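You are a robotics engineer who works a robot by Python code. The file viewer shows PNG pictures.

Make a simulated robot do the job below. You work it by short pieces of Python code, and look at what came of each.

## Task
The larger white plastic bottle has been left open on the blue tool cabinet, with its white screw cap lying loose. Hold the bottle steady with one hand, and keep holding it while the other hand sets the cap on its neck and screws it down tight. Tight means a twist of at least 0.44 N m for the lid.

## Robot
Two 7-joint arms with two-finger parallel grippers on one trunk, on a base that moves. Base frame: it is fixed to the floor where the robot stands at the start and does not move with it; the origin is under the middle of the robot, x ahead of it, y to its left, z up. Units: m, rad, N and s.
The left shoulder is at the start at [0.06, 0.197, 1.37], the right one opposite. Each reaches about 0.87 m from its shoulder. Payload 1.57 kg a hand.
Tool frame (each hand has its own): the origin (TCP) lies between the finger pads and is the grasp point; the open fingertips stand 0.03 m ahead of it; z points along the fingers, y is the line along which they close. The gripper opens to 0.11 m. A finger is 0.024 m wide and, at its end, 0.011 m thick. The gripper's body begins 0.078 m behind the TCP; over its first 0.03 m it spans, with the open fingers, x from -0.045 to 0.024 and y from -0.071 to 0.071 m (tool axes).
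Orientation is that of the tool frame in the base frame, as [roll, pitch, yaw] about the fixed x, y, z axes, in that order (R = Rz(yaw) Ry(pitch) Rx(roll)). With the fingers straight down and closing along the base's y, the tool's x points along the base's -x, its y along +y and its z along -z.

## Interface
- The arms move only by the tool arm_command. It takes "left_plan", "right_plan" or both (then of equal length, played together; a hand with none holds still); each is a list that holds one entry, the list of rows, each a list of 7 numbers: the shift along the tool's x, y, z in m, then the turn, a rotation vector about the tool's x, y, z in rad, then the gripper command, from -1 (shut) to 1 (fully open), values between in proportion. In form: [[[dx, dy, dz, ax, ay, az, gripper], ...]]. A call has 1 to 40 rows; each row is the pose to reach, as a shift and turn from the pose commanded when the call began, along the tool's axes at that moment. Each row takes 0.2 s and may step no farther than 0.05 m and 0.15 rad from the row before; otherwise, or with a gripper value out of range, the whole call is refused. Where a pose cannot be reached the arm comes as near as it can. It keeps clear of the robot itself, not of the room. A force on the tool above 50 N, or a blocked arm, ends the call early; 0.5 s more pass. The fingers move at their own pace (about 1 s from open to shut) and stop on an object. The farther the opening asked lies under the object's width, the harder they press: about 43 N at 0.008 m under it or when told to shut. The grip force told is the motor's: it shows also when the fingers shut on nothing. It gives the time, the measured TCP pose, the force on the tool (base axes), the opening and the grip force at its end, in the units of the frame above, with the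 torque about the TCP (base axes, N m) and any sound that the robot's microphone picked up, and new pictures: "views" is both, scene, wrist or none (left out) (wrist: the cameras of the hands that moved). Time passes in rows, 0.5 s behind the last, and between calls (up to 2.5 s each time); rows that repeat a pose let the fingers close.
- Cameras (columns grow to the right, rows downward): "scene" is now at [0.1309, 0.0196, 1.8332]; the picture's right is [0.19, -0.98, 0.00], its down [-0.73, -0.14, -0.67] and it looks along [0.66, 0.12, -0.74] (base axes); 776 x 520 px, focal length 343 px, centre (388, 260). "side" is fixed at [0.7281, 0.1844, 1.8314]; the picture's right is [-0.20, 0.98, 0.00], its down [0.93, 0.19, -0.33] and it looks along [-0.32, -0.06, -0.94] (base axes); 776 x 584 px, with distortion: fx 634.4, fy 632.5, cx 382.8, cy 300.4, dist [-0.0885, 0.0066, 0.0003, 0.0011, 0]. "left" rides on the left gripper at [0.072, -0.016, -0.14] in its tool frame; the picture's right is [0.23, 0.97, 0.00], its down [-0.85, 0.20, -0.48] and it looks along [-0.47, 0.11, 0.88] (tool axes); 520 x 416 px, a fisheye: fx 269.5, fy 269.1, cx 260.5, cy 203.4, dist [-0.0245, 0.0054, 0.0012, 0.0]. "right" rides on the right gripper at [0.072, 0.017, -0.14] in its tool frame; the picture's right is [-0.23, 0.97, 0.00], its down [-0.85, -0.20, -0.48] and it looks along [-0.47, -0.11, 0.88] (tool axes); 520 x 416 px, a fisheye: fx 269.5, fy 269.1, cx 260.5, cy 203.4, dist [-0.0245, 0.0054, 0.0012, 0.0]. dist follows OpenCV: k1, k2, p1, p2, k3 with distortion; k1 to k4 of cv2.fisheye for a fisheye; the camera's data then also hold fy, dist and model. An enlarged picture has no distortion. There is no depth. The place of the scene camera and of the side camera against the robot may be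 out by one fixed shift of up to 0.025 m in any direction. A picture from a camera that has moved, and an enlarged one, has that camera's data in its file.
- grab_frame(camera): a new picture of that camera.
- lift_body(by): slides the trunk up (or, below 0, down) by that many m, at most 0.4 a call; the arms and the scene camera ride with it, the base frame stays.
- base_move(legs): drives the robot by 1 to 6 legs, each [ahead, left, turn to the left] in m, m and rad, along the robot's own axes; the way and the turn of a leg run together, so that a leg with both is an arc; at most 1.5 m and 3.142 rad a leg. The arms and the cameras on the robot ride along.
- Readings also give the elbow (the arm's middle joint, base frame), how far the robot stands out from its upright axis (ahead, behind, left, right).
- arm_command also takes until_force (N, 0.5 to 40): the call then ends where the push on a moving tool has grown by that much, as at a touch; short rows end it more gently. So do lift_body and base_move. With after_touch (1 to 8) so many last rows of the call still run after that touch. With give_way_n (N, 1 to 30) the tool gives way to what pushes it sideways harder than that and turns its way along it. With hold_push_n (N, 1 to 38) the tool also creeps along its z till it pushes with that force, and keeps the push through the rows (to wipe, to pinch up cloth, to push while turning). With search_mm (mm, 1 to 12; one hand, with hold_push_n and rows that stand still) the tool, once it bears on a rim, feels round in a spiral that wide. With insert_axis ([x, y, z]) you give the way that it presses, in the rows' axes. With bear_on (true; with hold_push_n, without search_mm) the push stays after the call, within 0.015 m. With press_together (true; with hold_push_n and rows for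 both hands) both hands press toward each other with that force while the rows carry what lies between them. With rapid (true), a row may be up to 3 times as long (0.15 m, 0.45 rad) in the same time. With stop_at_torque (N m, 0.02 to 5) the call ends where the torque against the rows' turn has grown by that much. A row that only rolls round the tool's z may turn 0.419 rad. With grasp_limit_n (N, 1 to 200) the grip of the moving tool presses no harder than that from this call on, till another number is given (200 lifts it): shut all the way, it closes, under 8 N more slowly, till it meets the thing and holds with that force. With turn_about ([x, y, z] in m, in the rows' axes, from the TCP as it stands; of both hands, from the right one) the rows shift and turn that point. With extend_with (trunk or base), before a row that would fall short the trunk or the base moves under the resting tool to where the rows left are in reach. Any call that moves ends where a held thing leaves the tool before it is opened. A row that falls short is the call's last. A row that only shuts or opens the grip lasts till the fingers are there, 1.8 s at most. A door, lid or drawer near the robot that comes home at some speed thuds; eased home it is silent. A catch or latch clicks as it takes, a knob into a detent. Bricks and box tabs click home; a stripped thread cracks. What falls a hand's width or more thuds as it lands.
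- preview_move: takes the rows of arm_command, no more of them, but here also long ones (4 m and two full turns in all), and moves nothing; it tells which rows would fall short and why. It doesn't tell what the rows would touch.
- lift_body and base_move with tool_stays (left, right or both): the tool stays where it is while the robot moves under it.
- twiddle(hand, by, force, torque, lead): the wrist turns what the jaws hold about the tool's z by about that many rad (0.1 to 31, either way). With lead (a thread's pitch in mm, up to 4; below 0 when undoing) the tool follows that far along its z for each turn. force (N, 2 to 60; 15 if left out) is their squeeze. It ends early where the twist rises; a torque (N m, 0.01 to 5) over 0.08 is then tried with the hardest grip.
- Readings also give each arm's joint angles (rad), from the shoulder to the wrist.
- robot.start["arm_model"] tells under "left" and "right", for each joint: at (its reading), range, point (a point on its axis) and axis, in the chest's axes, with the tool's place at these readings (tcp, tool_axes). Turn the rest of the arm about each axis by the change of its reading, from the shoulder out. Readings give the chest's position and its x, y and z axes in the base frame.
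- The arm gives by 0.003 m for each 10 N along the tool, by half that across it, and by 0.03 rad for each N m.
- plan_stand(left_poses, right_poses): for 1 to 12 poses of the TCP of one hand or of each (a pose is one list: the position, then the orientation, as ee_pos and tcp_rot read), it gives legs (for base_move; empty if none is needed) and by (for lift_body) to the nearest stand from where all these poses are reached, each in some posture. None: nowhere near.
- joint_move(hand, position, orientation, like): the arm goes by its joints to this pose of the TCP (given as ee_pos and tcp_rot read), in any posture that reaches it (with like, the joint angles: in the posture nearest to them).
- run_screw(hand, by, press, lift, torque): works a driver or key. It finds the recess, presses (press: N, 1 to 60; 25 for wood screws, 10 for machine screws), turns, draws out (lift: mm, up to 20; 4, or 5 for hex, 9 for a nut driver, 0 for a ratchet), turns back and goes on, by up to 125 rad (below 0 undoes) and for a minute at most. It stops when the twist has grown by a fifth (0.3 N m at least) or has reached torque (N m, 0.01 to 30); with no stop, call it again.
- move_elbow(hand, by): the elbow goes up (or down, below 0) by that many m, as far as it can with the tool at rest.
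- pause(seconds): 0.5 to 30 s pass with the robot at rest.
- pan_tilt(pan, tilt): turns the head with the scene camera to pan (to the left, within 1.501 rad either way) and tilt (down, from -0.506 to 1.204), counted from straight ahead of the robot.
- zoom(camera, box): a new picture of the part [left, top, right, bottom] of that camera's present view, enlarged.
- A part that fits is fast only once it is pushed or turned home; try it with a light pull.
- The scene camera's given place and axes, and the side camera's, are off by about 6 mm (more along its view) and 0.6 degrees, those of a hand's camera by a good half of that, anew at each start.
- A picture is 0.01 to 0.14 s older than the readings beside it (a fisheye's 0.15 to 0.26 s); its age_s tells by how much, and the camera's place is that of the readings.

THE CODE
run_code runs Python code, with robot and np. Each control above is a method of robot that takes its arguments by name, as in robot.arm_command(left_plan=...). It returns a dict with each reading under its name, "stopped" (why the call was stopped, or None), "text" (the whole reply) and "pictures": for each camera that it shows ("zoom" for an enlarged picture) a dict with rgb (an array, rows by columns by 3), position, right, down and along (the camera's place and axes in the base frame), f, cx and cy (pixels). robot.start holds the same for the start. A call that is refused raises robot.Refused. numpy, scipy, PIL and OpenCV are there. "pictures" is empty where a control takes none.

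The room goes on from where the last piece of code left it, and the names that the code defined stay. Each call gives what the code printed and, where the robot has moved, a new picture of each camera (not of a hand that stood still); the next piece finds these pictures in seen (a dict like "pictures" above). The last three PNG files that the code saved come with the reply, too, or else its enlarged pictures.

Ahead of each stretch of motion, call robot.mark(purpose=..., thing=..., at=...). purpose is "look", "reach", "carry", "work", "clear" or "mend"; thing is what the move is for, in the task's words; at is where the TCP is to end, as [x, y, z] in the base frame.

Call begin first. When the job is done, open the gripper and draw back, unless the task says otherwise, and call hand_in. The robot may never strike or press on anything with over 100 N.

Request:
begin()

```text
The code runs in /workdir/runs/start0.
time_s: 0.0
left_ee_pos: [0.4214, 0.3112, 1.2444]
left_tcp_rot: [-3.141, -0.001, -3.141]
left_force: [1.3, 0.3, 0.0]
left_wrist_torque: [0.0, -0.01, 0.01]
left_grip_width: 0.1101
left_grasp_force: 0.1
left_joint angles: [0.311, 0.271, 0.003, 1.997, -0.002, 0.873, -0.307]
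left_elbow: [0.1706, 0.2322, 1.6591]
right_ee_pos: [0.3675, -0.1017, 1.2998]
right_tcp_rot: [3.141, -0.002, 3.141]
right_force: [0.0, -0.4, 1.0]
right_wrist_torque: [-0.02, 0.0, 0.02]
right_grip_width: 0.11
right_grasp_force: 0.1
right_joint angles: [-0.056, 0.012, 0.244, 2.128, -0.003, 1.0, 0.302]
right_elbow: [0.0971, -0.1879, 1.6811]
trunk travel left (down, up): [-0.865, 0.125]
robot x, y, heading: [0.0041, 0.0003, -0.003]
stands out: [0.473, 0.29, 0.384, 0.267]
chest position: [0.0022, 0.0015, 1.3696]
chest axes: [[1.0, 0.0, -0.0016], [0.0, 1.0, -0.0007], [0.0016, 0.0007, 1.0]]
head pan, tilt: [0.187, 0.834]
at 0 s; pictures: scene, right, left, side
```

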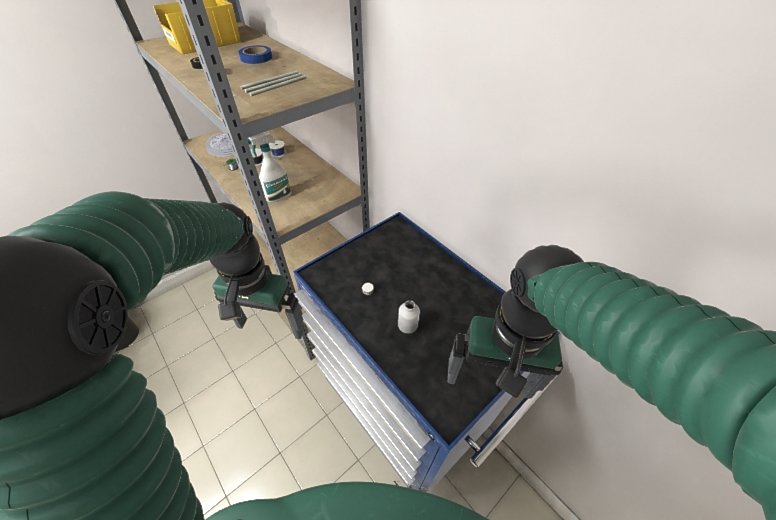

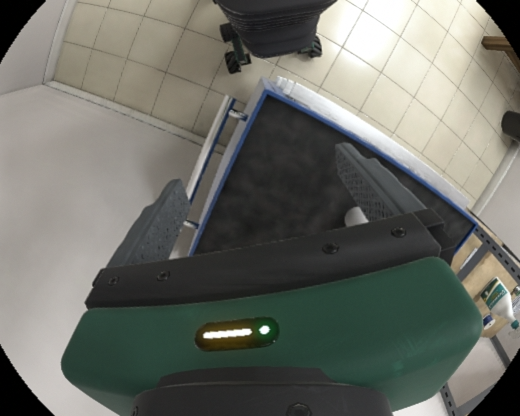

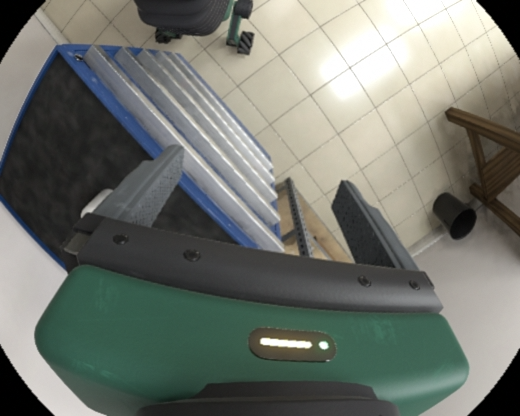

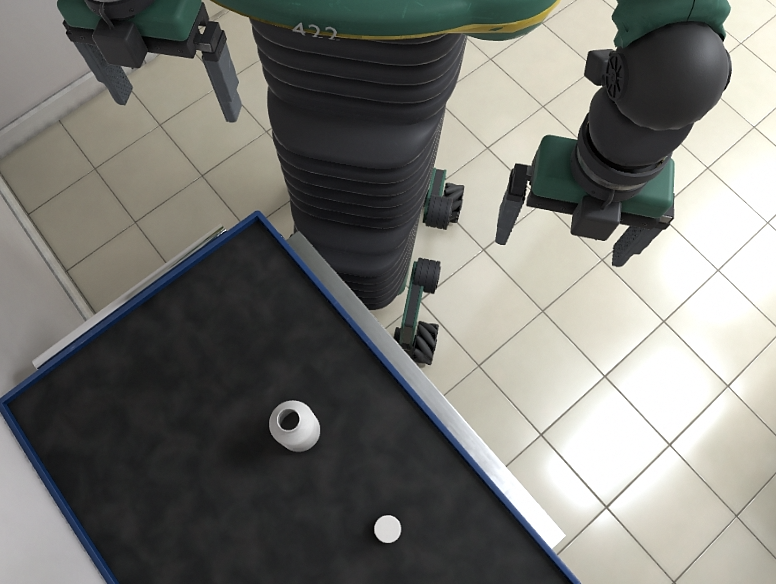

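```python
import numpy as np, cv2, json
from PIL import Image
S=robot.start
print(S.keys())
for k,p in S['pictures'].items():
    print(k,{a:b for a,b in p.items() if a!='rgb'})
print(S['arm_model'])
z1=robot.zoom(camera='scene',box=[345,265,445,345])
z2=robot.zoom(camera='side',box=[245,380,345,470])
z3=robot.zoom(camera='side',box=[345,490,430,570])
for z in (z1,z2,z3):
    print({a:(b if a!='rgb' else b.shape) for a,b in z['pictures']['zoom'].items()})
```

```text
dict_keys(['stopped', 'text', 'time_s', 'left_ee_pos', 'left_tcp_rot', 'left_force', 'left_wrist_torque', 'left_grip_width', 'left_grasp_force', 'left_joint angles', 'left_elbow', 'right_ee_pos', 'right_tcp_rot', 'right_force', 'right_wrist_torque', 'right_grip_width', 'right_grasp_force', 'right_joint angles', 'right_elbow', 'trunk travel left (down, up)', 'robot x, y, heading', 'stands out', 'chest position', 'chest axes', 'head pan, tilt', 'pictures', 'arm_model'])
scene {'position': array([0.1309, 0.0196, 1.8332]), 'right': array([ 1.851e-01, -9.827e-01,  3.000e-04]), 'down': array([-0.7293, -0.1376, -0.6702]), 'along': array([ 0.6587,  0.1238, -0.7422]), 'f': 342.7, 'cx': 388.0, 'cy': 260.0, 'age_s': 0.045}
right {'position': array([ 0.2972, -0.0845,  1.4397]), 'right': array([ 0.2278,  0.9737, -0.0013]), 'down': array([ 0.8557, -0.1995,  0.4776]), 'along': array([ 0.4647, -0.1099, -0.8786]), 'f': 269.5, 'cx': 260.5, 'cy': 203.4, 'fy': 269.1, 'dist': array([-0.0245,  0.0054,  0.0012,  0.    ]), 'model': 'fisheye', 'age_s': 0.209}
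left {'position': array([0.351 , 0.2948, 1.3844]), 'right': array([-2.284e-01,  9.735e-01, -7.000e-04]), 'down': array([0.8554, 0.201 , 0.4774]), 'along': array([ 0.4649,  0.1084, -0.8787]), 'f': 269.5, 'cx': 260.5, 'cy': 203.4, 'fy': 269.1, 'dist': array([-0.0245,  0.0054,  0.0012,  0.    ]), 'model': 'fisheye', 'age_s': 0.159}
side {'position': array([0.7281, 0.1844, 1.8314]), 'right': array([-0.1968,  0.9804,  0.    ]), 'down': array([ 0.9261,  0.1859, -0.3283]), 'along': array([-0.3219, -0.0646, -0.9446]), 'f': 634.4, 'cx': 382.8, 'cy': 300.4, 'fy': 632.5, 'dist': array([-0.0885,  0.0066,  0.0003,  0.0011,  0.    ]), 'model': 'radial', 'age_s': 0.035}
{'left': {'at': [0.31102, 0.27122, 0.00314, 1.99666, -0.00087, 0.87301, -0.30753], 'range': [[-2.25147, 2.25147], [-0.31416, 2.70526], [-2.56563, 2.56563], [0.03491, 2.56563], [-2.86234, 2.86234], [-2.00713, 2.00713], [-3.00197, 3.00197]], 'point': [[0.0579, 0.1964, -0.0988], [0.0578, 0.1963, 0.0012], [0.0814, 0.2039, 0.091], [0.1691, 0.2319, 0.2911], [0.2632, 0.2619, 0.255], [0.4172, 0.3107, 0.1202], [0.4173, 0.3108, 0.0502]], 'axis': [[-0.0016, -0.0007, 1.0], [-0.3061, 0.952, 0.0001], [-0.2535, -0.0814, -0.9639], [-0.3032, 0.9529, -0.0007], [-0.7318, -0.2324, 0.6407], [-0.3027, 0.9531, 0.0], [-0.0023, -0.0007, 1.0]], 'slides': [False, False, False, False, False, False, False], 'tcp': [0.4177, 0.3109, -0.1228], 'tool_axes': [[-1.0, 0.0, -0.0023], [0.0, 1.0, 0.0007], [0.0023, 0.0007, -1.0]]}, 'right': {'at': [-0.05655, 0.01274, 0.244, 2.12773, -0.00401, 1.00095, 0.30264], 'range': [[-2.25147, 2.25147], [-0.31416, 2.70526], [-2.56563, 2.56563], [0.03491, 2.56563], [-2.86234, 2.86234], [-2.00713, 2.00713], [-3.00197, 3.00197]], 'point': [[0.0579, -0.198, -0.0991], [0.0578, -0.1981, 0.0009], [0.0588, -0.1981, 0.0941], [0.0951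, -0.1876, 0.3112], [0.193, -0.1571, 0.2879], [0.3624, -0.1042, 0.1748], [0.3625, -0.1042, 0.1048]], 'axis': [[0.0016, 0.0007, -1.0], [-0.0565, 0.9984, 0.0006], [0.0111, 0.0001, 0.9999], [-0.2961, 0.9552, 0.0032], [0.8049, 0.2513, -0.5376], [-0.2982, 0.9545, -0.0002], [0.0023, 0.0005, -1.0]], 'slides': [False, False, False, False, False, False, False], 'tcp': [0.3629, -0.1041, -0.0682], 'tool_axes': [[-1.0, -0.0001, -0.0023], [-0.0001, 1.0, 0.0005], [0.0023, 0.0005, -1.0]]}}
{'position': array([0.1309, 0.0196, 1.8332]), 'right': array([ 1.851e-01, -9.827e-01,  3.000e-04]), 'down': array([-0.7293, -0.1376, -0.6702]), 'along': array([ 0.6587,  0.1238, -0.7422]), 'f': 2227.9, 'cx': 342.5, 'cy': -32.5, 'age_s': 0.045, 'rgb': (520, 776, 3)}
{'position': array([0.7281, 0.1844, 1.8314]), 'right': array([-0.1968,  0.9804,  0.    ]), 'down': array([ 0.9261,  0.1859, -0.3283]), 'along': array([-0.3219, -0.0646, -0.9446]), 'f': 4025.7, 'cx': 950.4, 'cy': -507.7, 'age_s': 0.035, 'rgb': (584, 776, 3)}
{'position': array([0.7281, 0.1844, 1.8314]), 'right': array([-0.1968,  0.9804,  0.    ]), 'down': array([ 0.9261,  0.1859, -0.3283]), 'along': array([-0.3219, -0.0646, -0.9446]), 'f': 4445.8, 'cx': 355.3, 'cy': -1343.2, 'age_s': 0.035, 'rgb': (584, 776, 3)}
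at 0 s; pictures: 002_zoom.png, 003_zoom.png, 004_zoom.png
```

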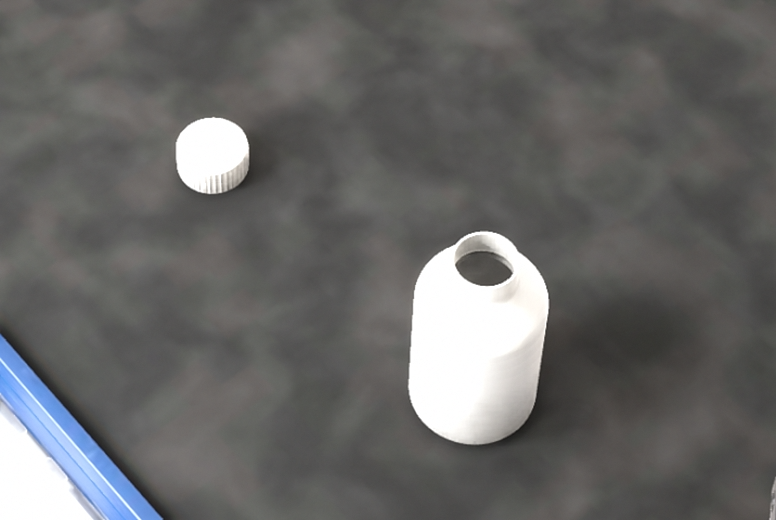

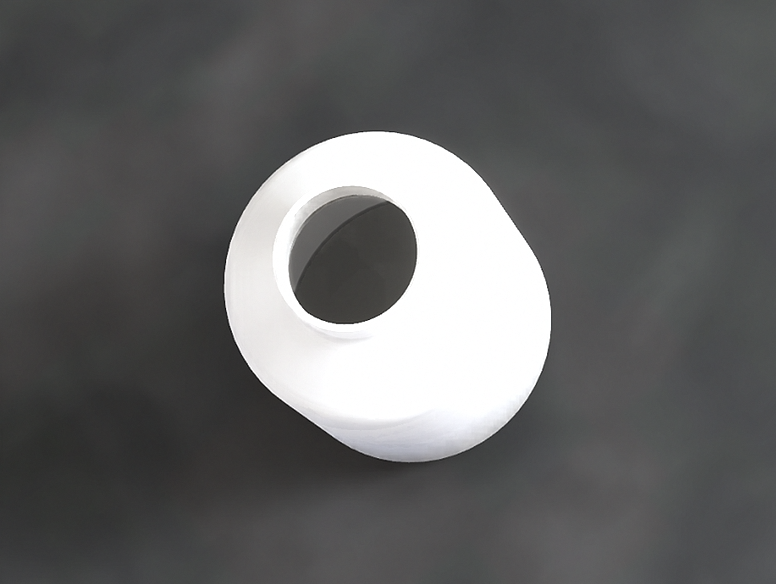

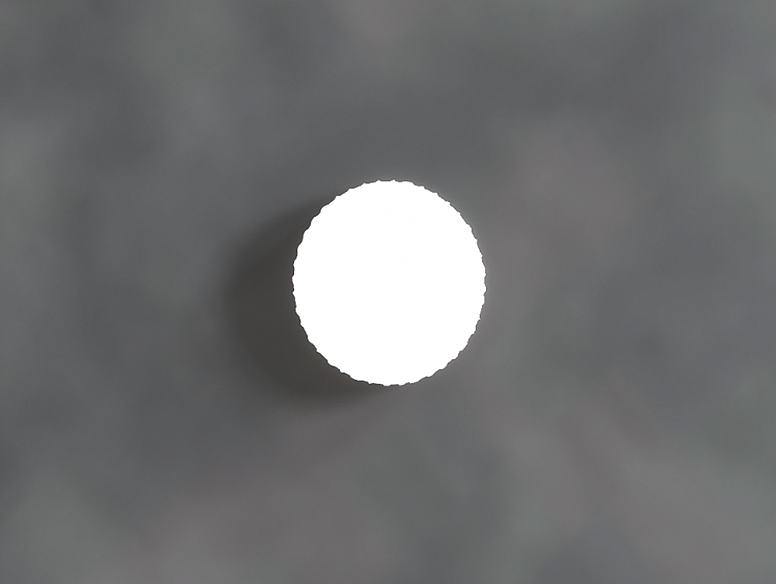

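```python
from scipy.spatial.transform import Rotation as Rot
from scipy.optimize import least_squares
np.set_printoptions(precision=4,suppress=True,linewidth=150)
def Kmat(p): return np.array([[p['f'],0,p['cx']],[0,p.get('fy',p['f']),p['cy']],[0,0,1.]])
def Rcam(p): return np.stack([p['right'],p['down'],p['along']],1)
def ray(p,uv):
    uv=np.array(uv,float).reshape(-1,1,2); K=Kmat(p)
    if p.get('model')=='fisheye': n=cv2.fisheye.undistortPoints(uv,K,np.array(p['dist'],float))
    elif p.get('model')=='radial': n=cv2.undistortPoints(uv,K,np.array(p['dist'],float))
    else: n=(uv-[p['cx'],p['cy']])/[K[0,0],K[1,1]]
    n=n.reshape(-1,2); d=np.c_[n,np.ones(len(n))]@Rcam(p).T
    d/=np.linalg.norm(d,axis=1)[:,None]
    return d[0] if len(d)==1 else d
def proj(p,X):
    X=np.array(X,float).reshape(-1,3); c=(X-p['position'])@Rcam(p); K=Kmat(p)
    if p.get('model')=='fisheye': uv=cv2.fisheye.projectPoints(c.reshape(-1,1,3),np.zeros(3),np.zeros(3),K,np.array(p['dist'],float))[0]
    elif p.get('model')=='radial': uv=cv2.projectPoints(c.reshape(-1,1,3),np.zeros(3),np.zeros(3),K,np.array(p['dist'],float))[0]
    else: uv=c[:,:2]/c[:,2:]*[K[0,0],K[1,1]]+[p['cx'],p['cy']]
    uv=uv.reshape(-1,2); return uv[0] if len(uv)==1 else uv
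def tri(obs):
    A=np.zeros((3,3));b=np.zeros(3);L=[]
    for p,uv in obs:
        d=ray(p,uv);M=np.eye(3)-np.outer(d,d);A+=M;b+=M@p['position'];L.append((M,p['position']))
    X=np.linalg.solve(A,b); return X,[round(float(np.linalg.norm(M@(X-o))),4) for M,o in L]
def onz(p,uv,z):
    d=ray(p,uv); return p['position']+d*((z-p['position'][2])/d[...,2:3])
Z1,Z2,Z3=[z['pictures']['zoom'] for z in (z1,z2,z3)]
P0=S['pictures']
print('neck',tri([(Z1,(486,259)),(Z2,(346,256))]))
print('cap',tri([(Z1,(212,147)),(Z3,(389,287))]))
print('corner near',tri([(P0['scene'],(447,450)),(P0['side'],(258,212))]))
print('corner near hands',tri([(P0['right'],(264,80)),(P0['left'],(56,46))]))
for nm,box in (('scene',[425,320,565,410]),('side',[60,0,260,140]),('side',[480,150,680,290])):
    z=robot.zoom(camera=nm,box=box)
    globals()['F_%s_%d'%(nm,box[0])]=z['pictures']['zoom']
```

```text
neck (array([0.6426, 0.0564, 1.0955]), [0.001, 0.001])
cap (array([0.7402, 0.1942, 1.0102]), [0.0014, 0.0014])
corner near (array([ 0.3458, -0.0749,  1.0016]), [0.0037, 0.0037])
corner near hands (array([ 0.327 , -0.0842,  0.9734]), [0.0119, 0.0119])
at 0 s; pictures: 005_zoom.png, 006_zoom.png, 007_zoom.png
```

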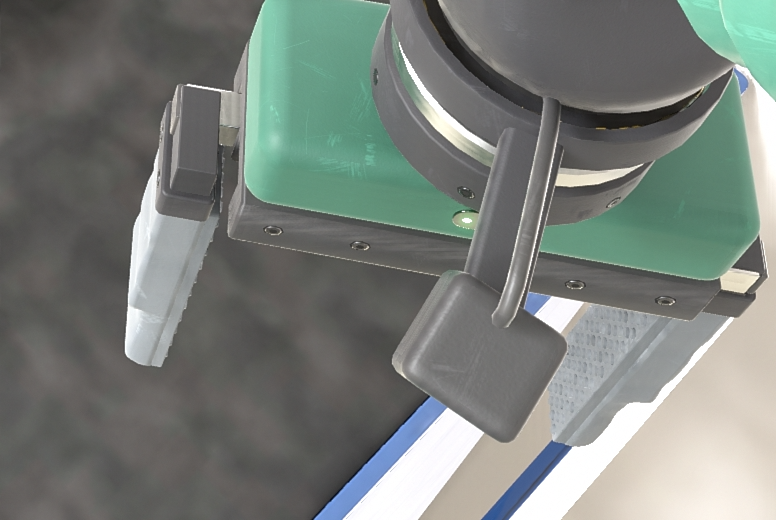

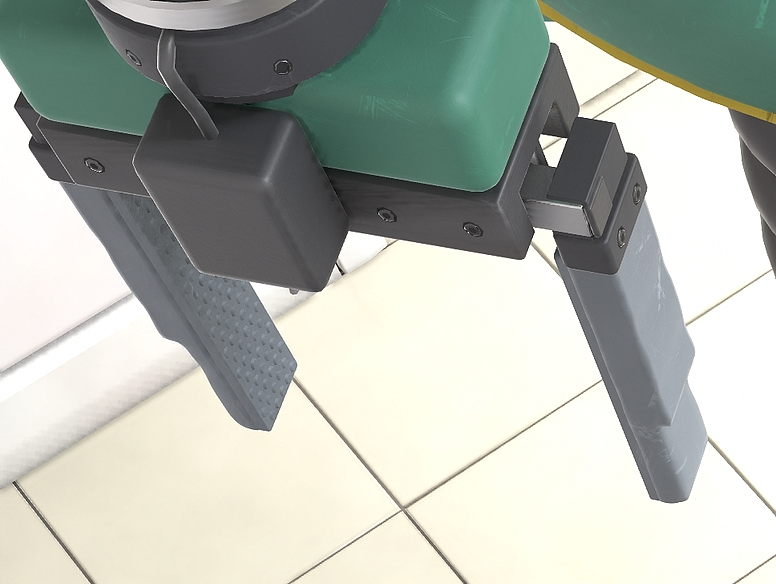

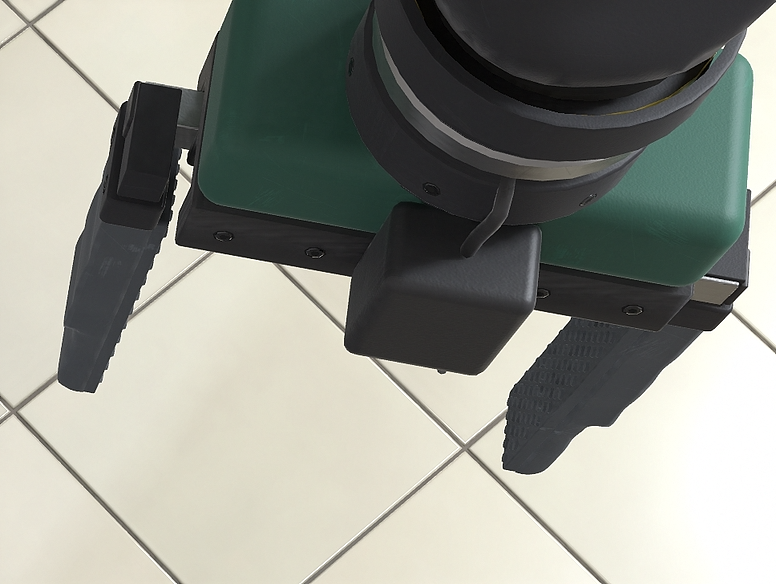

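```python
def pose(r,h): return np.array(r[h+'_ee_pos']),Rot.from_euler('xyz',r[h+'_tcp_rot']).as_matrix()
def tips(r,h):
    p,R=pose(r,h); w=r[h+'_grip_width']/2
    return np.array([p+R@np.array([x,s*w,0.03]) for s in (-1,1) for x in (-.012,.012)])
ims=[]
for i,(F,h) in enumerate(((F_scene_425,'right'),(F_side_60,'right'),(F_side_480,'left'))):
    uv=proj(F,tips(S,h)); print(uv)
    im=np.ascontiguousarray(F['rgb']).copy()
    for u in uv: cv2.circle(im,tuple(int(round(a)) for a in u),3,(255,0,0),-1)
    Image.fromarray(im).save(f'o{i}.png')
```

```text
[[538.0063 426.4674]
 [544.0821 509.2376]
 [162.4376 358.2801]
 [157.6989 437.0939]]
[[308.3047 460.0053]
 [334.8897 392.2183]
 [673.7865 523.7453]
 [696.4403 454.4901]]
[[ 88.283  399.6763]
 [ 99.6038 324.2669]
 [478.5801 470.5001]
 [485.556  393.4939]]
at 0 s; pictures: o0.png, o1.png, o2.png
```

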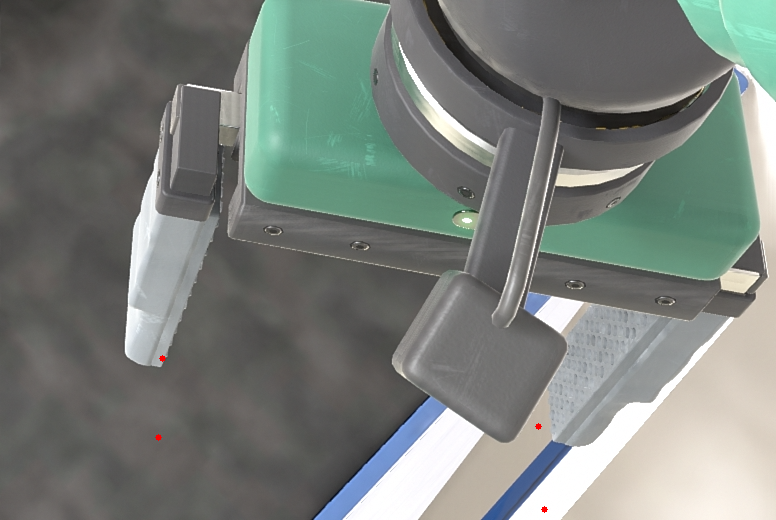

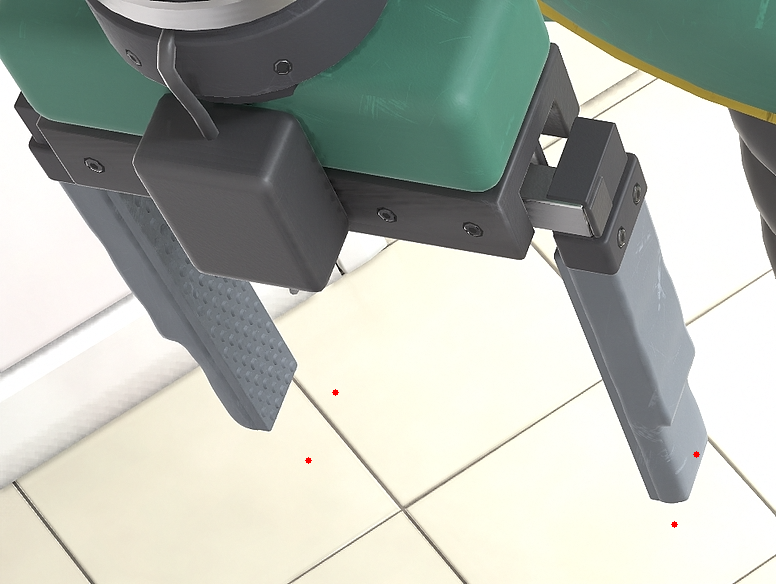

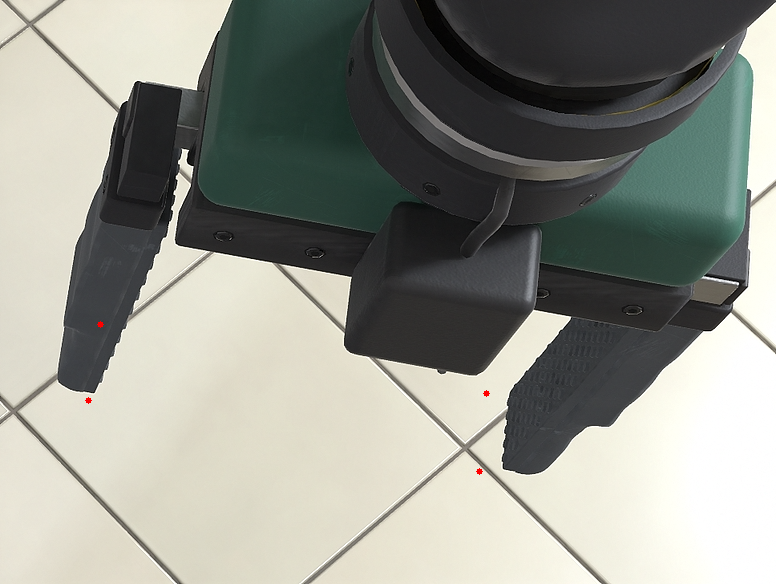

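```python
tr,tl=tips(S,'right'),tips(S,'left')
def sh(p,d,w=(0,0,0)):
    q=dict(p);q['position']=p['position']+np.array(d)
    R=Rot.from_rotvec(w).as_matrix()
    for k in('right','down','along'): q[k]=R@p[k]
    return q
obs_side=[(F_side_60,tr[0],(270,431)),(F_side_60,tr[1],(297,366)),(F_side_60,tr[2],(651,499)),(F_side_480,tl[0],(95,392)),(F_side_480,tl[2],(503,468)),(F_side_480,tl[3],(508,395))]
obs_scene=[(F_scene_425,tr[3],(163,366)),(F_scene_425,tr[1],(555,443))]
for o in (obs_side,obs_scene):
    r=least_squares(lambda d:np.concatenate([proj(sh(p,d),X)-uv for p,X,uv in o]),np.zeros(3)); print(r.x,r.fun)
F_scene_l=robot.zoom(camera='scene',box=[205,265,325,355])['pictures']['zoom']
print(proj(F_scene_l,tl))
F_r=robot.zoom(camera='right',box=[220,50,400,240])['pictures']['zoom']
F_l=robot.zoom(camera='left',box=[20,20,220,240])['pictures']['zoom']
```

```text
[-0.008   0.0002 -0.0216] [-0.5974  5.0095  0.3869  0.111  -3.3399  2.7826  2.9686  1.4598 -0.6986 -1.2566  1.2425 -7.9342]
[-0.0111 -0.0024 -0.0223] [-0.4969  2.7268  0.4846 -2.6592]
[[590.1229 436.2111]
 [565.0928 498.7071]
 [294.5176 384.6564]
 [263.1608 444.7192]]
at 0 s; pictures: 008_zoom.png, 009_zoom.png, 010_zoom.png
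```

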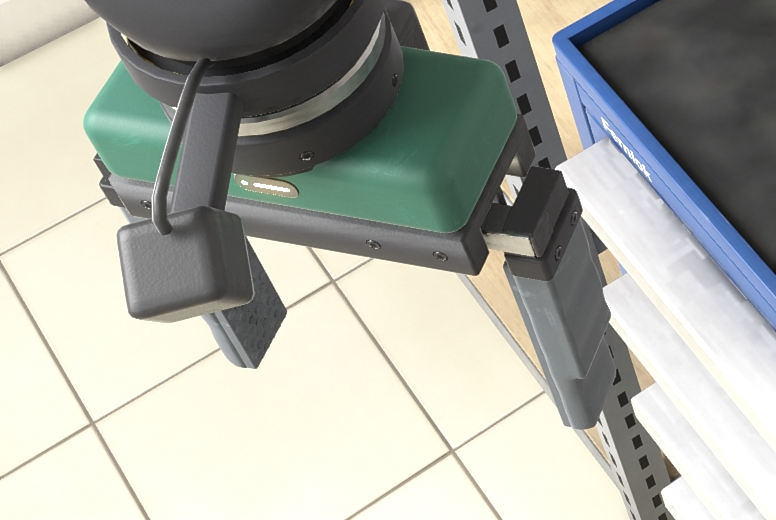

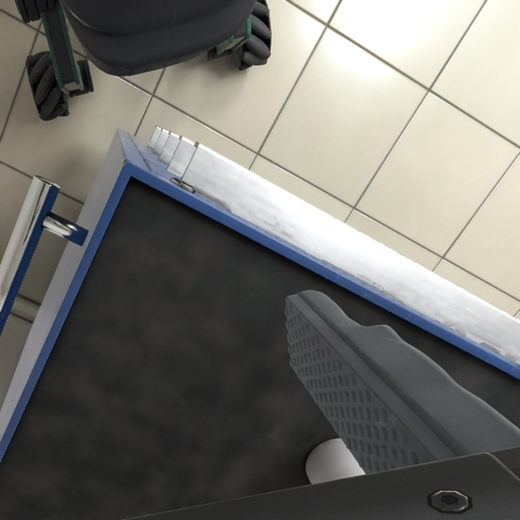

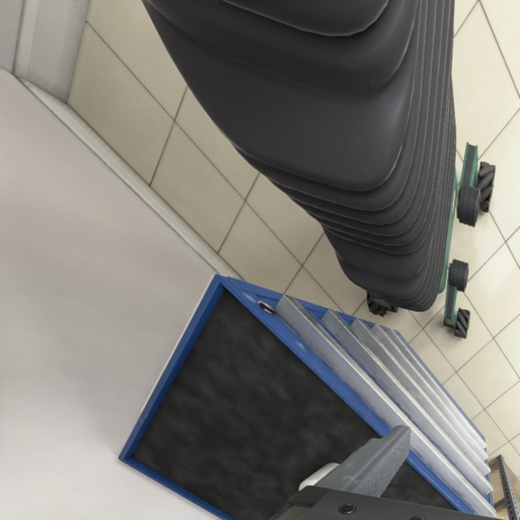

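```python
zs={}
def zm(cam,c,w,h): return robot.zoom(camera=cam,box=[c[0]-w//2,c[1]-h//2,c[0]+w//2,c[1]+h//2])['pictures']['zoom']
zs['sc_near']=zm('scene',(447,450),120,80)
zs['sd_near']=zm('side',(258,212),120,90)
zs['sd_wall']=zm('side',(60,403),120,90)
```

```text
at 0 s; pictures: 011_zoom.png, 012_zoom.png, 013_zoom.png
```

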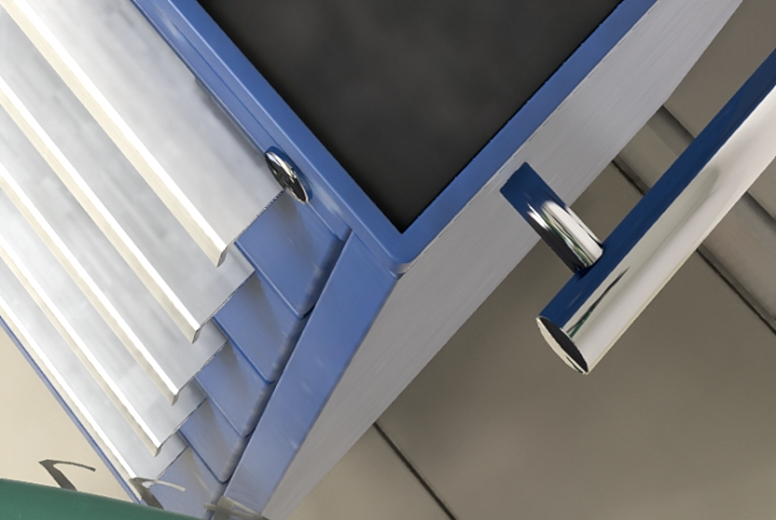

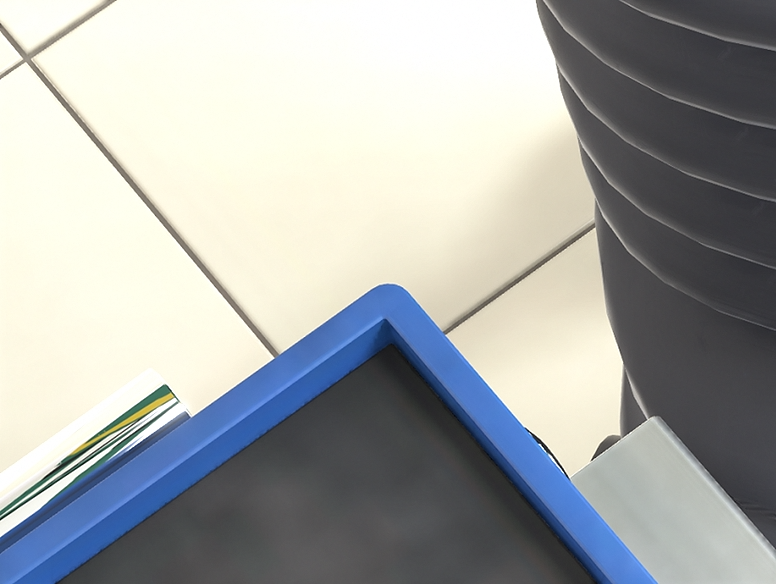

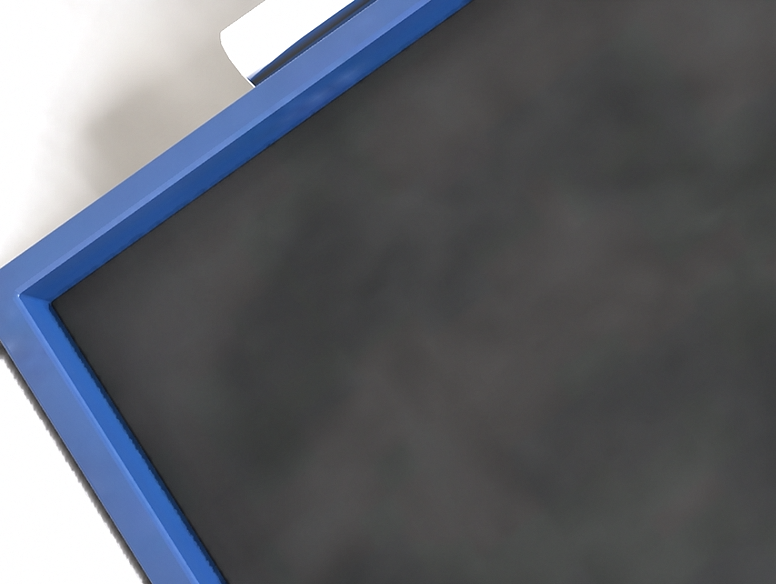

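```python
obs_scene+= [(F_scene_l,tl[3],(257,368)),(F_scene_l,tl[2],(287,309)),(F_scene_l,tl[1],(563,425))]
def edge_pts(p,thr,seed,inv=False):
    g=p['rgb'].astype(float).mean(2); m=((g<thr) if inv else (g>thr)).astype(np.uint8)
    n,lab=cv2.connectedComponents(m); mm=(lab==lab[seed[1],seed[0]]).astype(np.uint8)
    c=max(cv2.findContours(mm,cv2.RETR_EXTERNAL,cv2.CHAIN_APPROX_NONE)[0],key=len)[:,0,:].astype(float)
    return c
pts={'near':[('scene',zs['sc_near'],(402,234)),('side',zs['sd_near'],(386,319)),('right',F_r,(131,177)),('left',F_l,(223,287))],
 'wall':[('side',zs['sd_wall'],(19,295)),('left',F_l,(125,457))],
 'neck':[('scene',Z1,(486,259)),('side',Z2,(346,256))],
 'cap':[('scene',Z1,(212,147)),('side',Z3,(389,283))]}
names=list(pts); cams=['scene','side','right','left']
def camfix(x,c,p):
    i=cams.index(c); d=x[3+6*i:6+6*i]+(x[:3] if i<2 else 0); return sh(p,d,x[6+6*i:9+6*i])
def res(x):
    r=[x[:3]/0.02]
    for i in range(4):
        s=1 if i<2 else .55
        r+= [x[3+6*i:6+6*i]/(0.004*s),x[6+6*i:9+6*i]/(0.006*s)]
    for c,o in (('side',obs_side),('scene',obs_scene)):
        for p,X,uv in o: r.append((proj(camfix(x,c,p),X)-uv)/4)
    for j,n in enumerate(names):
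        for c,p,uv in pts[n]: r.append((proj(camfix(x,c,p),x[27+3*j:30+3*j])-uv)/2)
    return np.concatenate(r)
x0=np.r_[np.zeros(27),np.concatenate([tri([(p,uv) for c,p,uv in pts[n]])[0] for n in names])]
r=least_squares(res,x0); XC=r.x
print(XC[:3],XC[3:27].reshape(4,6),XC[27:].reshape(-1,3),r.cost,sep='\n')
Z1c,Z2c,Z3c=camfix(XC,'scene',Z1),camfix(XC,'side',Z2),camfix(XC,'side',Z3)
# silhouettes by support function
ang=np.linspace(0,2*np.pi,72,endpoint=False); D=np.c_[np.cos(ang),np.sin(ang)]
th=np.linspace(0,2*np.pi,180,endpoint=False)
def circ(c,r,z): return np.c_[c[0]+r*np.cos(th),c[1]+r*np.sin(th),np.full_like(th,z)]
def supp(uv): return (uv@D.T).max(0)
eb1=edge_pts(Z1,165,(480,380)); eb2=edge_pts(Z2,165,(480,330)); ec1=edge_pts(Z1,165,(212,147)); ec3=edge_pts(Z3,175,(389,283))
def capm(x): return np.r_[circ(x,x[2],x[3]),circ(x,x[2],x[4])]
rc=least_squares(lambda x:np.r_[supp(proj(Z1c,capm(x)))-supp(ec1)-.5,supp(proj(Z3c,capm(x)))-supp(ec3)-.5],[.731,.193,.017,.97,.988]); print('cap',rc.x,np.std(rc.fun))
def botm(x): return np.r_[circ(x,x[2],x[3]),circ(x,x[2],x[4]),circ(x,x[5],x[6])]
rb=least_squares(lambda x:np.r_[supp(proj(Z1c,botm(x)))-supp(eb1)-.5,supp(proj(Z2c,botm(x)))-supp(eb2)-.5],[.633,.055,.028,.97,1.05,.013,1.074]); print('bottle',rb.x,np.std(rb.fun))
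for i,(p,m) in enumerate(((Z1c,np.r_[botm(rb.x),capm(rc.x)]),(Z2c,botm(rb.x)))):
    im=np.ascontiguousarray(p['rgb']).copy()
    for u in proj(p,m)[::2]: cv2.circle(im,tuple(int(round(a)) for a in u),1,(255,0,0),-1)
    Image.fromarray(im).save(f'o{i}.png')
sc=camfix(XC,'scene',P0['scene'])
print('cab corners',[onz(sc,u,XC[29]) for u in ((295,271),(400,213),(447,450))])
```

```text
[-0.0107  0.002  -0.0204]
[[-0.0013 -0.0003 -0.0004 -0.009   0.0019  0.005 ]
 [ 0.0009  0.0003 -0.0005 -0.0006 -0.0027  0.005 ]
 [ 0.0008  0.0012  0.0001  0.0012 -0.0008  0.0001]
 [-0.0022  0.      0.0001  0.0002  0.0024 -0.001 ]]
[[ 0.3429 -0.081   0.9715]
 [ 0.6872 -0.3561  0.9705]
 [ 0.6345  0.0552  1.065 ]
 [ 0.7325  0.1948  0.9771]]
8.294949361305777
cap [0.7322 0.1947 0.017  0.9647 0.9786] 1.1114185221677484
bottle [0.6343 0.056  0.0277 0.9682 1.0389 0.014  1.0651] 1.5680507855496104
cab corners [array([0.7555, 0.4396, 0.9715]), array([1.1025, 0.1583, 0.9715]), array([ 0.334 , -0.077 ,  0.9715])]
at 0 s; pictures: o0.png, o1.png
```

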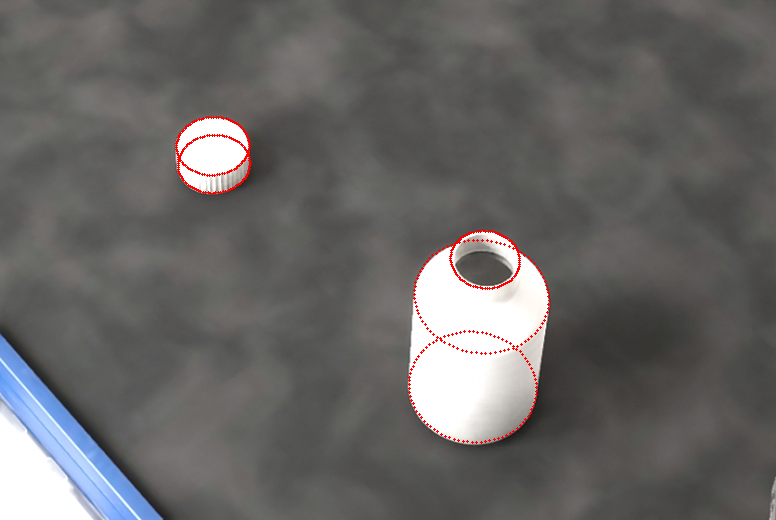

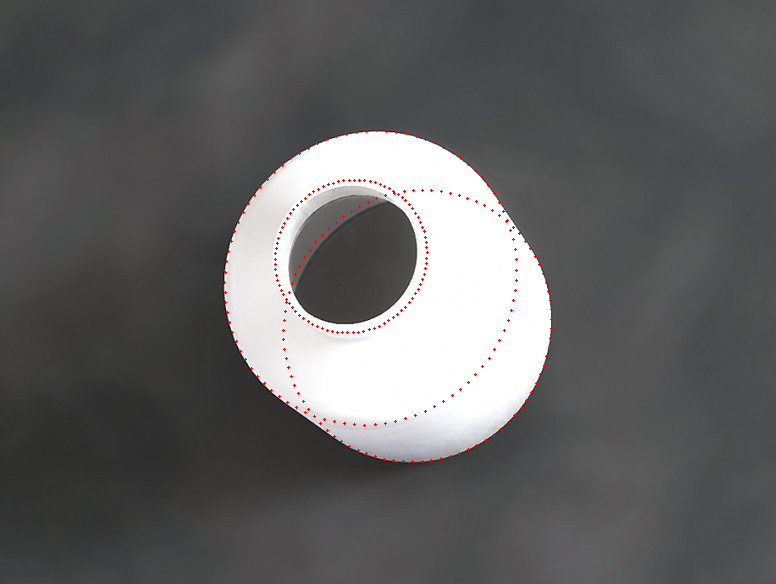

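```python
sd=camfix(XC,'side',P0['side']); rr=camfix(XC,'right',P0['right']); ll=camfix(XC,'left',P0['left'])
print('wheels',onz(sd,(425,362),0.05),onz(sd,(438,340),0.05),onz(rr,(233,72),.05),onz(rr,(316,55),.05),onz(ll,(245,53),.05))
print('cab foot',onz(camfix(XC,'right',F_r),(119,128),0.12))
print('wall base',onz(sc,(497,447),0),onz(sc,(562,518),0),onz(sd,(0,190),0),onz(sd,(78,315),0))
print('shelf foot',onz(sc,(311,358),0),onz(ll,(290,180),0))
# mat height
p=camfix(XC,'side',zs['sd_near']); d=ray(p,(393,343)); X=XC[27:30]; t=np.linalg.lstsq(d[:2,None],(X-p['position'])[:2],rcond=None)[0]; print('mat',p['position']+d*t)
p=camfix(XC,'side',zs['sd_wall']); d=ray(p,(51,304)); X=XC[30:33]; t=np.linalg.lstsq(d[:2,None],(X-p['position'])[:2],rcond=None)[0]; print('mat',p['position']+d*t)
def Rdown(yaw): return Rot.from_euler('z',yaw).as_matrix()@np.diag([-1.,1,-1])
def Rside(az,pitch,camup=True):
    z=np.array([np.cos(az)*np.cos(pitch),np.sin(az)*np.cos(pitch),-np.sin(pitch)])
    y=np.array([-np.sin(az),np.cos(az),0])*(-1 if camup else 1)
    return np.stack([np.cross(y,z),y,z],1)
def eul(R): return Rot.from_matrix(R).as_euler('xyz').tolist()
B=np.array([.6343,.056]); C=np.array([.7322,.1947])
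for az in (20,45,70,90):
    r=robot.plan_stand(left_poses=[[*C,.996,*eul(Rdown(0))],[*C,1.12,*eul(Rdown(0))],[*B,1.08,*eul(Rdown(0))],[*B,1.16,*eul(Rdown(0))]],right_poses=[[*B,1.005,*eul(Rside(np.radians(az),np.radians(22)))]])
    print(az,r['text'])
```

```text
wheels [0.282  0.2173 0.05  ] [0.2106 0.2421 0.05  ] [ 0.2742 -0.2188  0.05  ] [0.2729 0.2079 0.05  ] [0.2767 0.2025 0.05  ]
cab foot [ 0.3301 -0.0821  0.12  ]
wall base [ 0.6414 -0.4246  0.    ] [ 0.416  -0.6917  0.    ] [-0.0189 -1.2777  0.    ] [ 0.3418 -0.8469  0.    ]
shelf foot [ 0.9024  0.5993 -0.    ] [0.8939 0.5922 0.    ]
mat [ 0.3432 -0.0814  0.9597]
mat [ 0.6872 -0.3561  0.958 ]
20 legs: [[0.15, 0.0, 0.0], [0.0, 0.0, -0.262]]
by: 0.0
45 legs: [[0.15, 0.0, 0.0], [0.0, 0.0, -0.262]]
by: 0.0
70 legs: [[0.15, 0.0, 0.0], [0.0, 0.0, -0.262]]
by: 0.0
90 legs: [[0.15, 0.0, 0.0], [0.0, 0.0, -0.262]]
by: -0.2
at 0 s; pictures: scene, side
```

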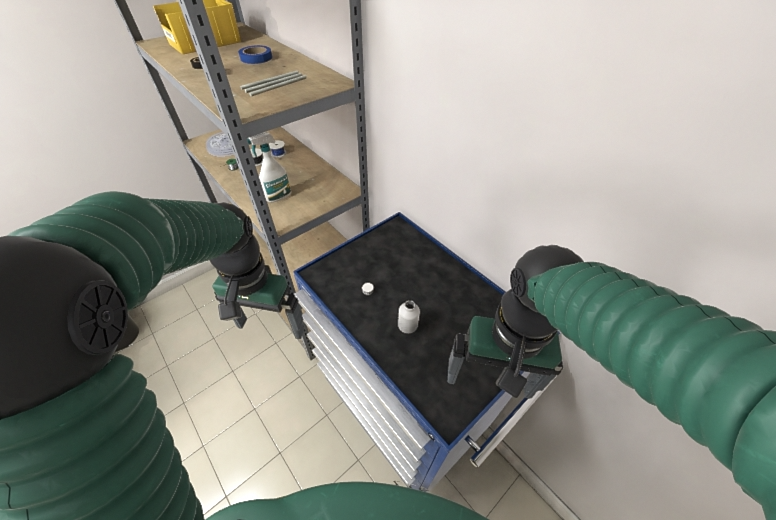

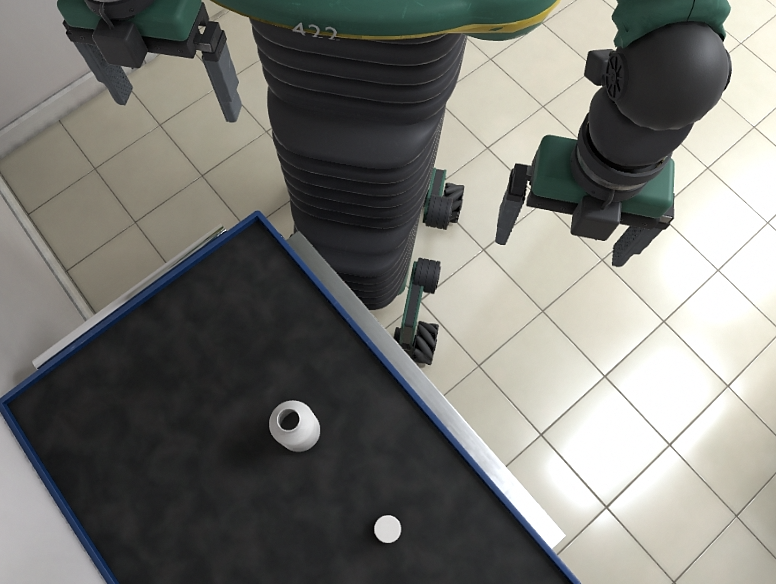

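```python
from scipy.spatial.transform import Slerp
e=XC[30:32]-XC[27:29]; nv=e/np.linalg.norm(e); tv=np.array([-nv[1],nv[0]]); H=np.arctan2(nv[1],nv[0]); print(nv,H)
goal=-0.07*nv+0.33*tv; print('goal',goal)
def R2(a): return np.array([[np.cos(a),-np.sin(a)],[np.sin(a),np.cos(a)]])
def V(a): return np.eye(2) if abs(a)<1e-9 else np.array([[np.sin(a),-(1-np.cos(a))],[1-np.cos(a),np.sin(a)]])/a
leg=np.linalg.solve(V(H),goal); print('leg',leg)
fp=np.array([[x,y] for x in np.linspace(-.29,.29,30) for y in (-.26,.26)]+[[x,y] for y in np.linspace(-.26,.26,30) for x in (-.29,.29 if abs(y)>.15 else .22)])
n0=XC[27:29]@nv-0.045; t0=XC[27:29]@tv-0.01
for s in np.linspace(0,1,11):
    w=fp@R2(H*s).T+V(H*s)@leg*s
    print(round(s,1),np.hypot(np.maximum(n0-w@nv,0),np.maximum(t0-w@tv,0)).min().round(3),end='; ')
Br=R2(-H)@(B-goal); Cr=R2(-H)@(C-goal); print(Br,Cr)
def rows_from(p0,R0,poses,g):
    g=np.broadcast_to(g,(len(poses),)); out=[];prev=np.zeros(3)
    for (p,R),gg in zip(poses,g):
        rv=Rot.from_matrix(R0.T@R).as_rotvec(); a=np.linalg.norm(rv)
        if a>1e-6: rv=min((rv/a*(a+2*np.pi*k) for k in (-1,0,1)),key=lambda v:np.linalg.norm(v-prev))
        prev=rv; out.append([*map(float,R0.T@(p-p0)),*map(float,rv),float(gg)])
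    return [out]
def ease(n):
    s=np.arange(1,n+1)/n; return 0.5*s+0.5*(3*s**2-2*s**3)
def bez(P,s):
    P=[np.array(p,float) for p in P]
    while len(P)>1: P=[a+(b-a)*s for a,b in zip(P[:-1],P[1:])]
    return P[0]
def path(P,R0,R1,n):
    sl=Slerp([0,1],Rot.from_matrix([R0,R1])); return [(bez(P,s),sl(min(s,1)).as_matrix()) for s in ease(n)]
pr,Rr=pose(S,'right'); pl,Rl=pose(S,'left')
for az in (45,60,75,90):
  for dz in (0,0.1):
    R1=Rside(np.radians(az),np.radians(20)); g=np.r_[Br,1.003+dz]; hd=np.r_[R2(np.radians(az))[:,0],0]; pre=g-0.09*R1[:,2]
    ps=path([pr,pre-0.05*R1[:,2]+[0,0,.05],pre],Rr,R1,24)+path([pre,g],R1,R1,5)
    print(az,dz,robot.preview_move(right_plan=rows_from(pr,Rr,ps,1))['text'])
```

```text
[ 0.7812 -0.6243] -0.6742394388159981
goal [0.1513 0.3015]
leg [0.0439 0.341 ]
0.0 0.079; 0.1 0.071; 0.2 0.062; 0.3 0.052; 0.4 0.041; 0.5 0.032; 0.6 0.028; 0.7 0.032; 0.8 0.038; 0.9 0.046; 1.0 0.053; [0.5305 0.1097] [0.5204 0.2792]
45 0 every row is in reach
45 0.1 every row is in reach
60 0 every row is in reach
60 0.1 every row is in reach
75 0 every row is in reach
75 0.1 every row is in reach
90 0 every row is in reach
90 0.1 every row is in reach
at 0 s; pictures: scene, side
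```

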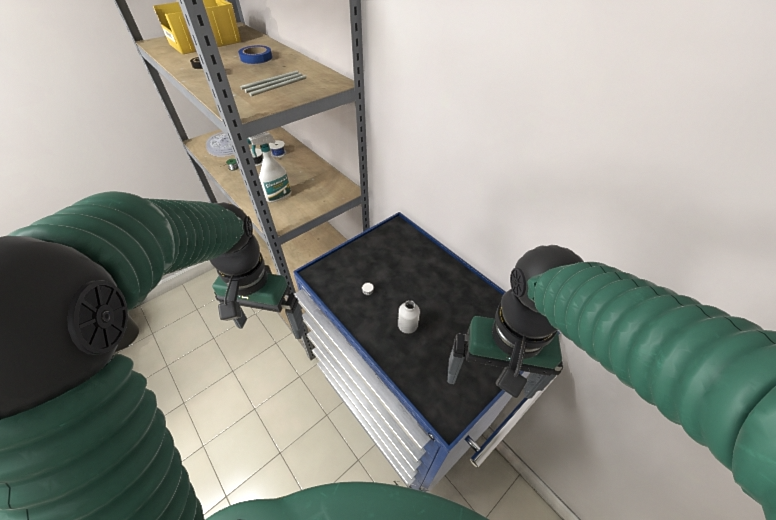

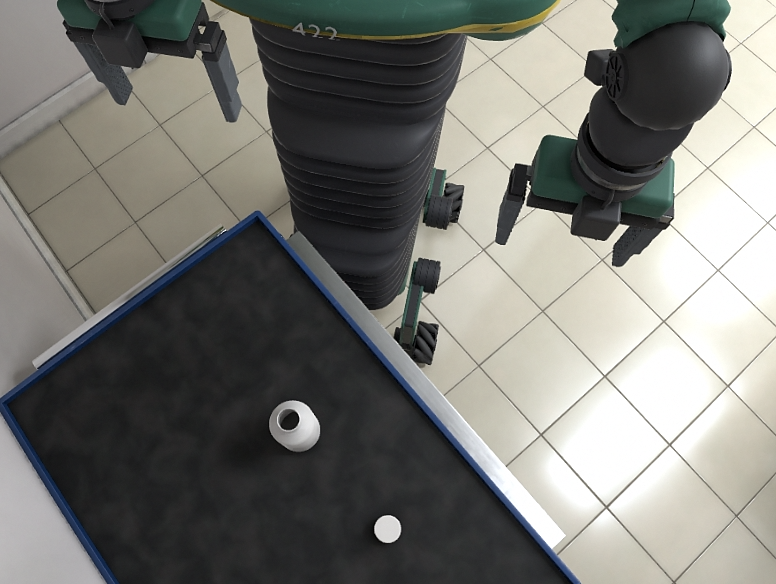

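```python
goal=-0.085*nv+0.33*tv
x0,y0,h0=S['robot x, y, heading']
leg=np.linalg.solve(V(H-h0),R2(-h0)@(goal-[x0,y0])); print(goal,leg)
robot.mark(purpose='reach',thing='white plastic bottle',at=[*map(float,goal+R2(H)@pr[:2]),float(pr[2])])
r=robot.base_move(legs=[[float(leg[0]),float(leg[1]),float(H-h0)]]); print(r['text'])
```

```text
[0.1396 0.3109] [0.0251 0.3444]
time_s: 2.9
left_ee_pos: [0.6602, 0.2867, 1.2454]
left_tcp_rot: [-3.141, -0.002, 2.467]
left_force: [0.1, -0.6, -0.1]
left_wrist_torque: [-0.04, 0.02, 0.03]
left_grip_width: 0.1101
left_grasp_force: 0.0
left_joint angles: [0.312, 0.272, 0.003, 1.995, 0.0, 0.876, -0.309]
left_elbow: [0.4118, 0.382, 1.6599]
right_ee_pos: [0.3568, -0.0006, 1.2986]
right_tcp_rot: [-3.139, 0.0, 2.468]
right_force: [-0.3, 0.7, -0.1]
right_wrist_torque: [-0.02, 0.0, -0.02]
right_grip_width: 0.11
right_grasp_force: 0.0
right_joint angles: [-0.058, 0.014, 0.244, 2.128, -0.005, 1.002, 0.304]
right_elbow: [0.0951, 0.1011, 1.6803]
trunk travel left (down, up): [-0.865, 0.125]
robot x, y, heading: [0.1342, 0.304, -0.67]
stands out: [0.473, 0.319, 0.385, 0.307]
chest position: [0.1368, 0.308, 1.3692]
chest axes: [[0.7801, -0.6257, -0.0017], [0.6257, 0.7801, -0.0017], [0.0024, 0.0003, 1.0]]
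head pan, tilt: [0.187, 0.834]
at 3 s; pictures: scene, right, left, side
```

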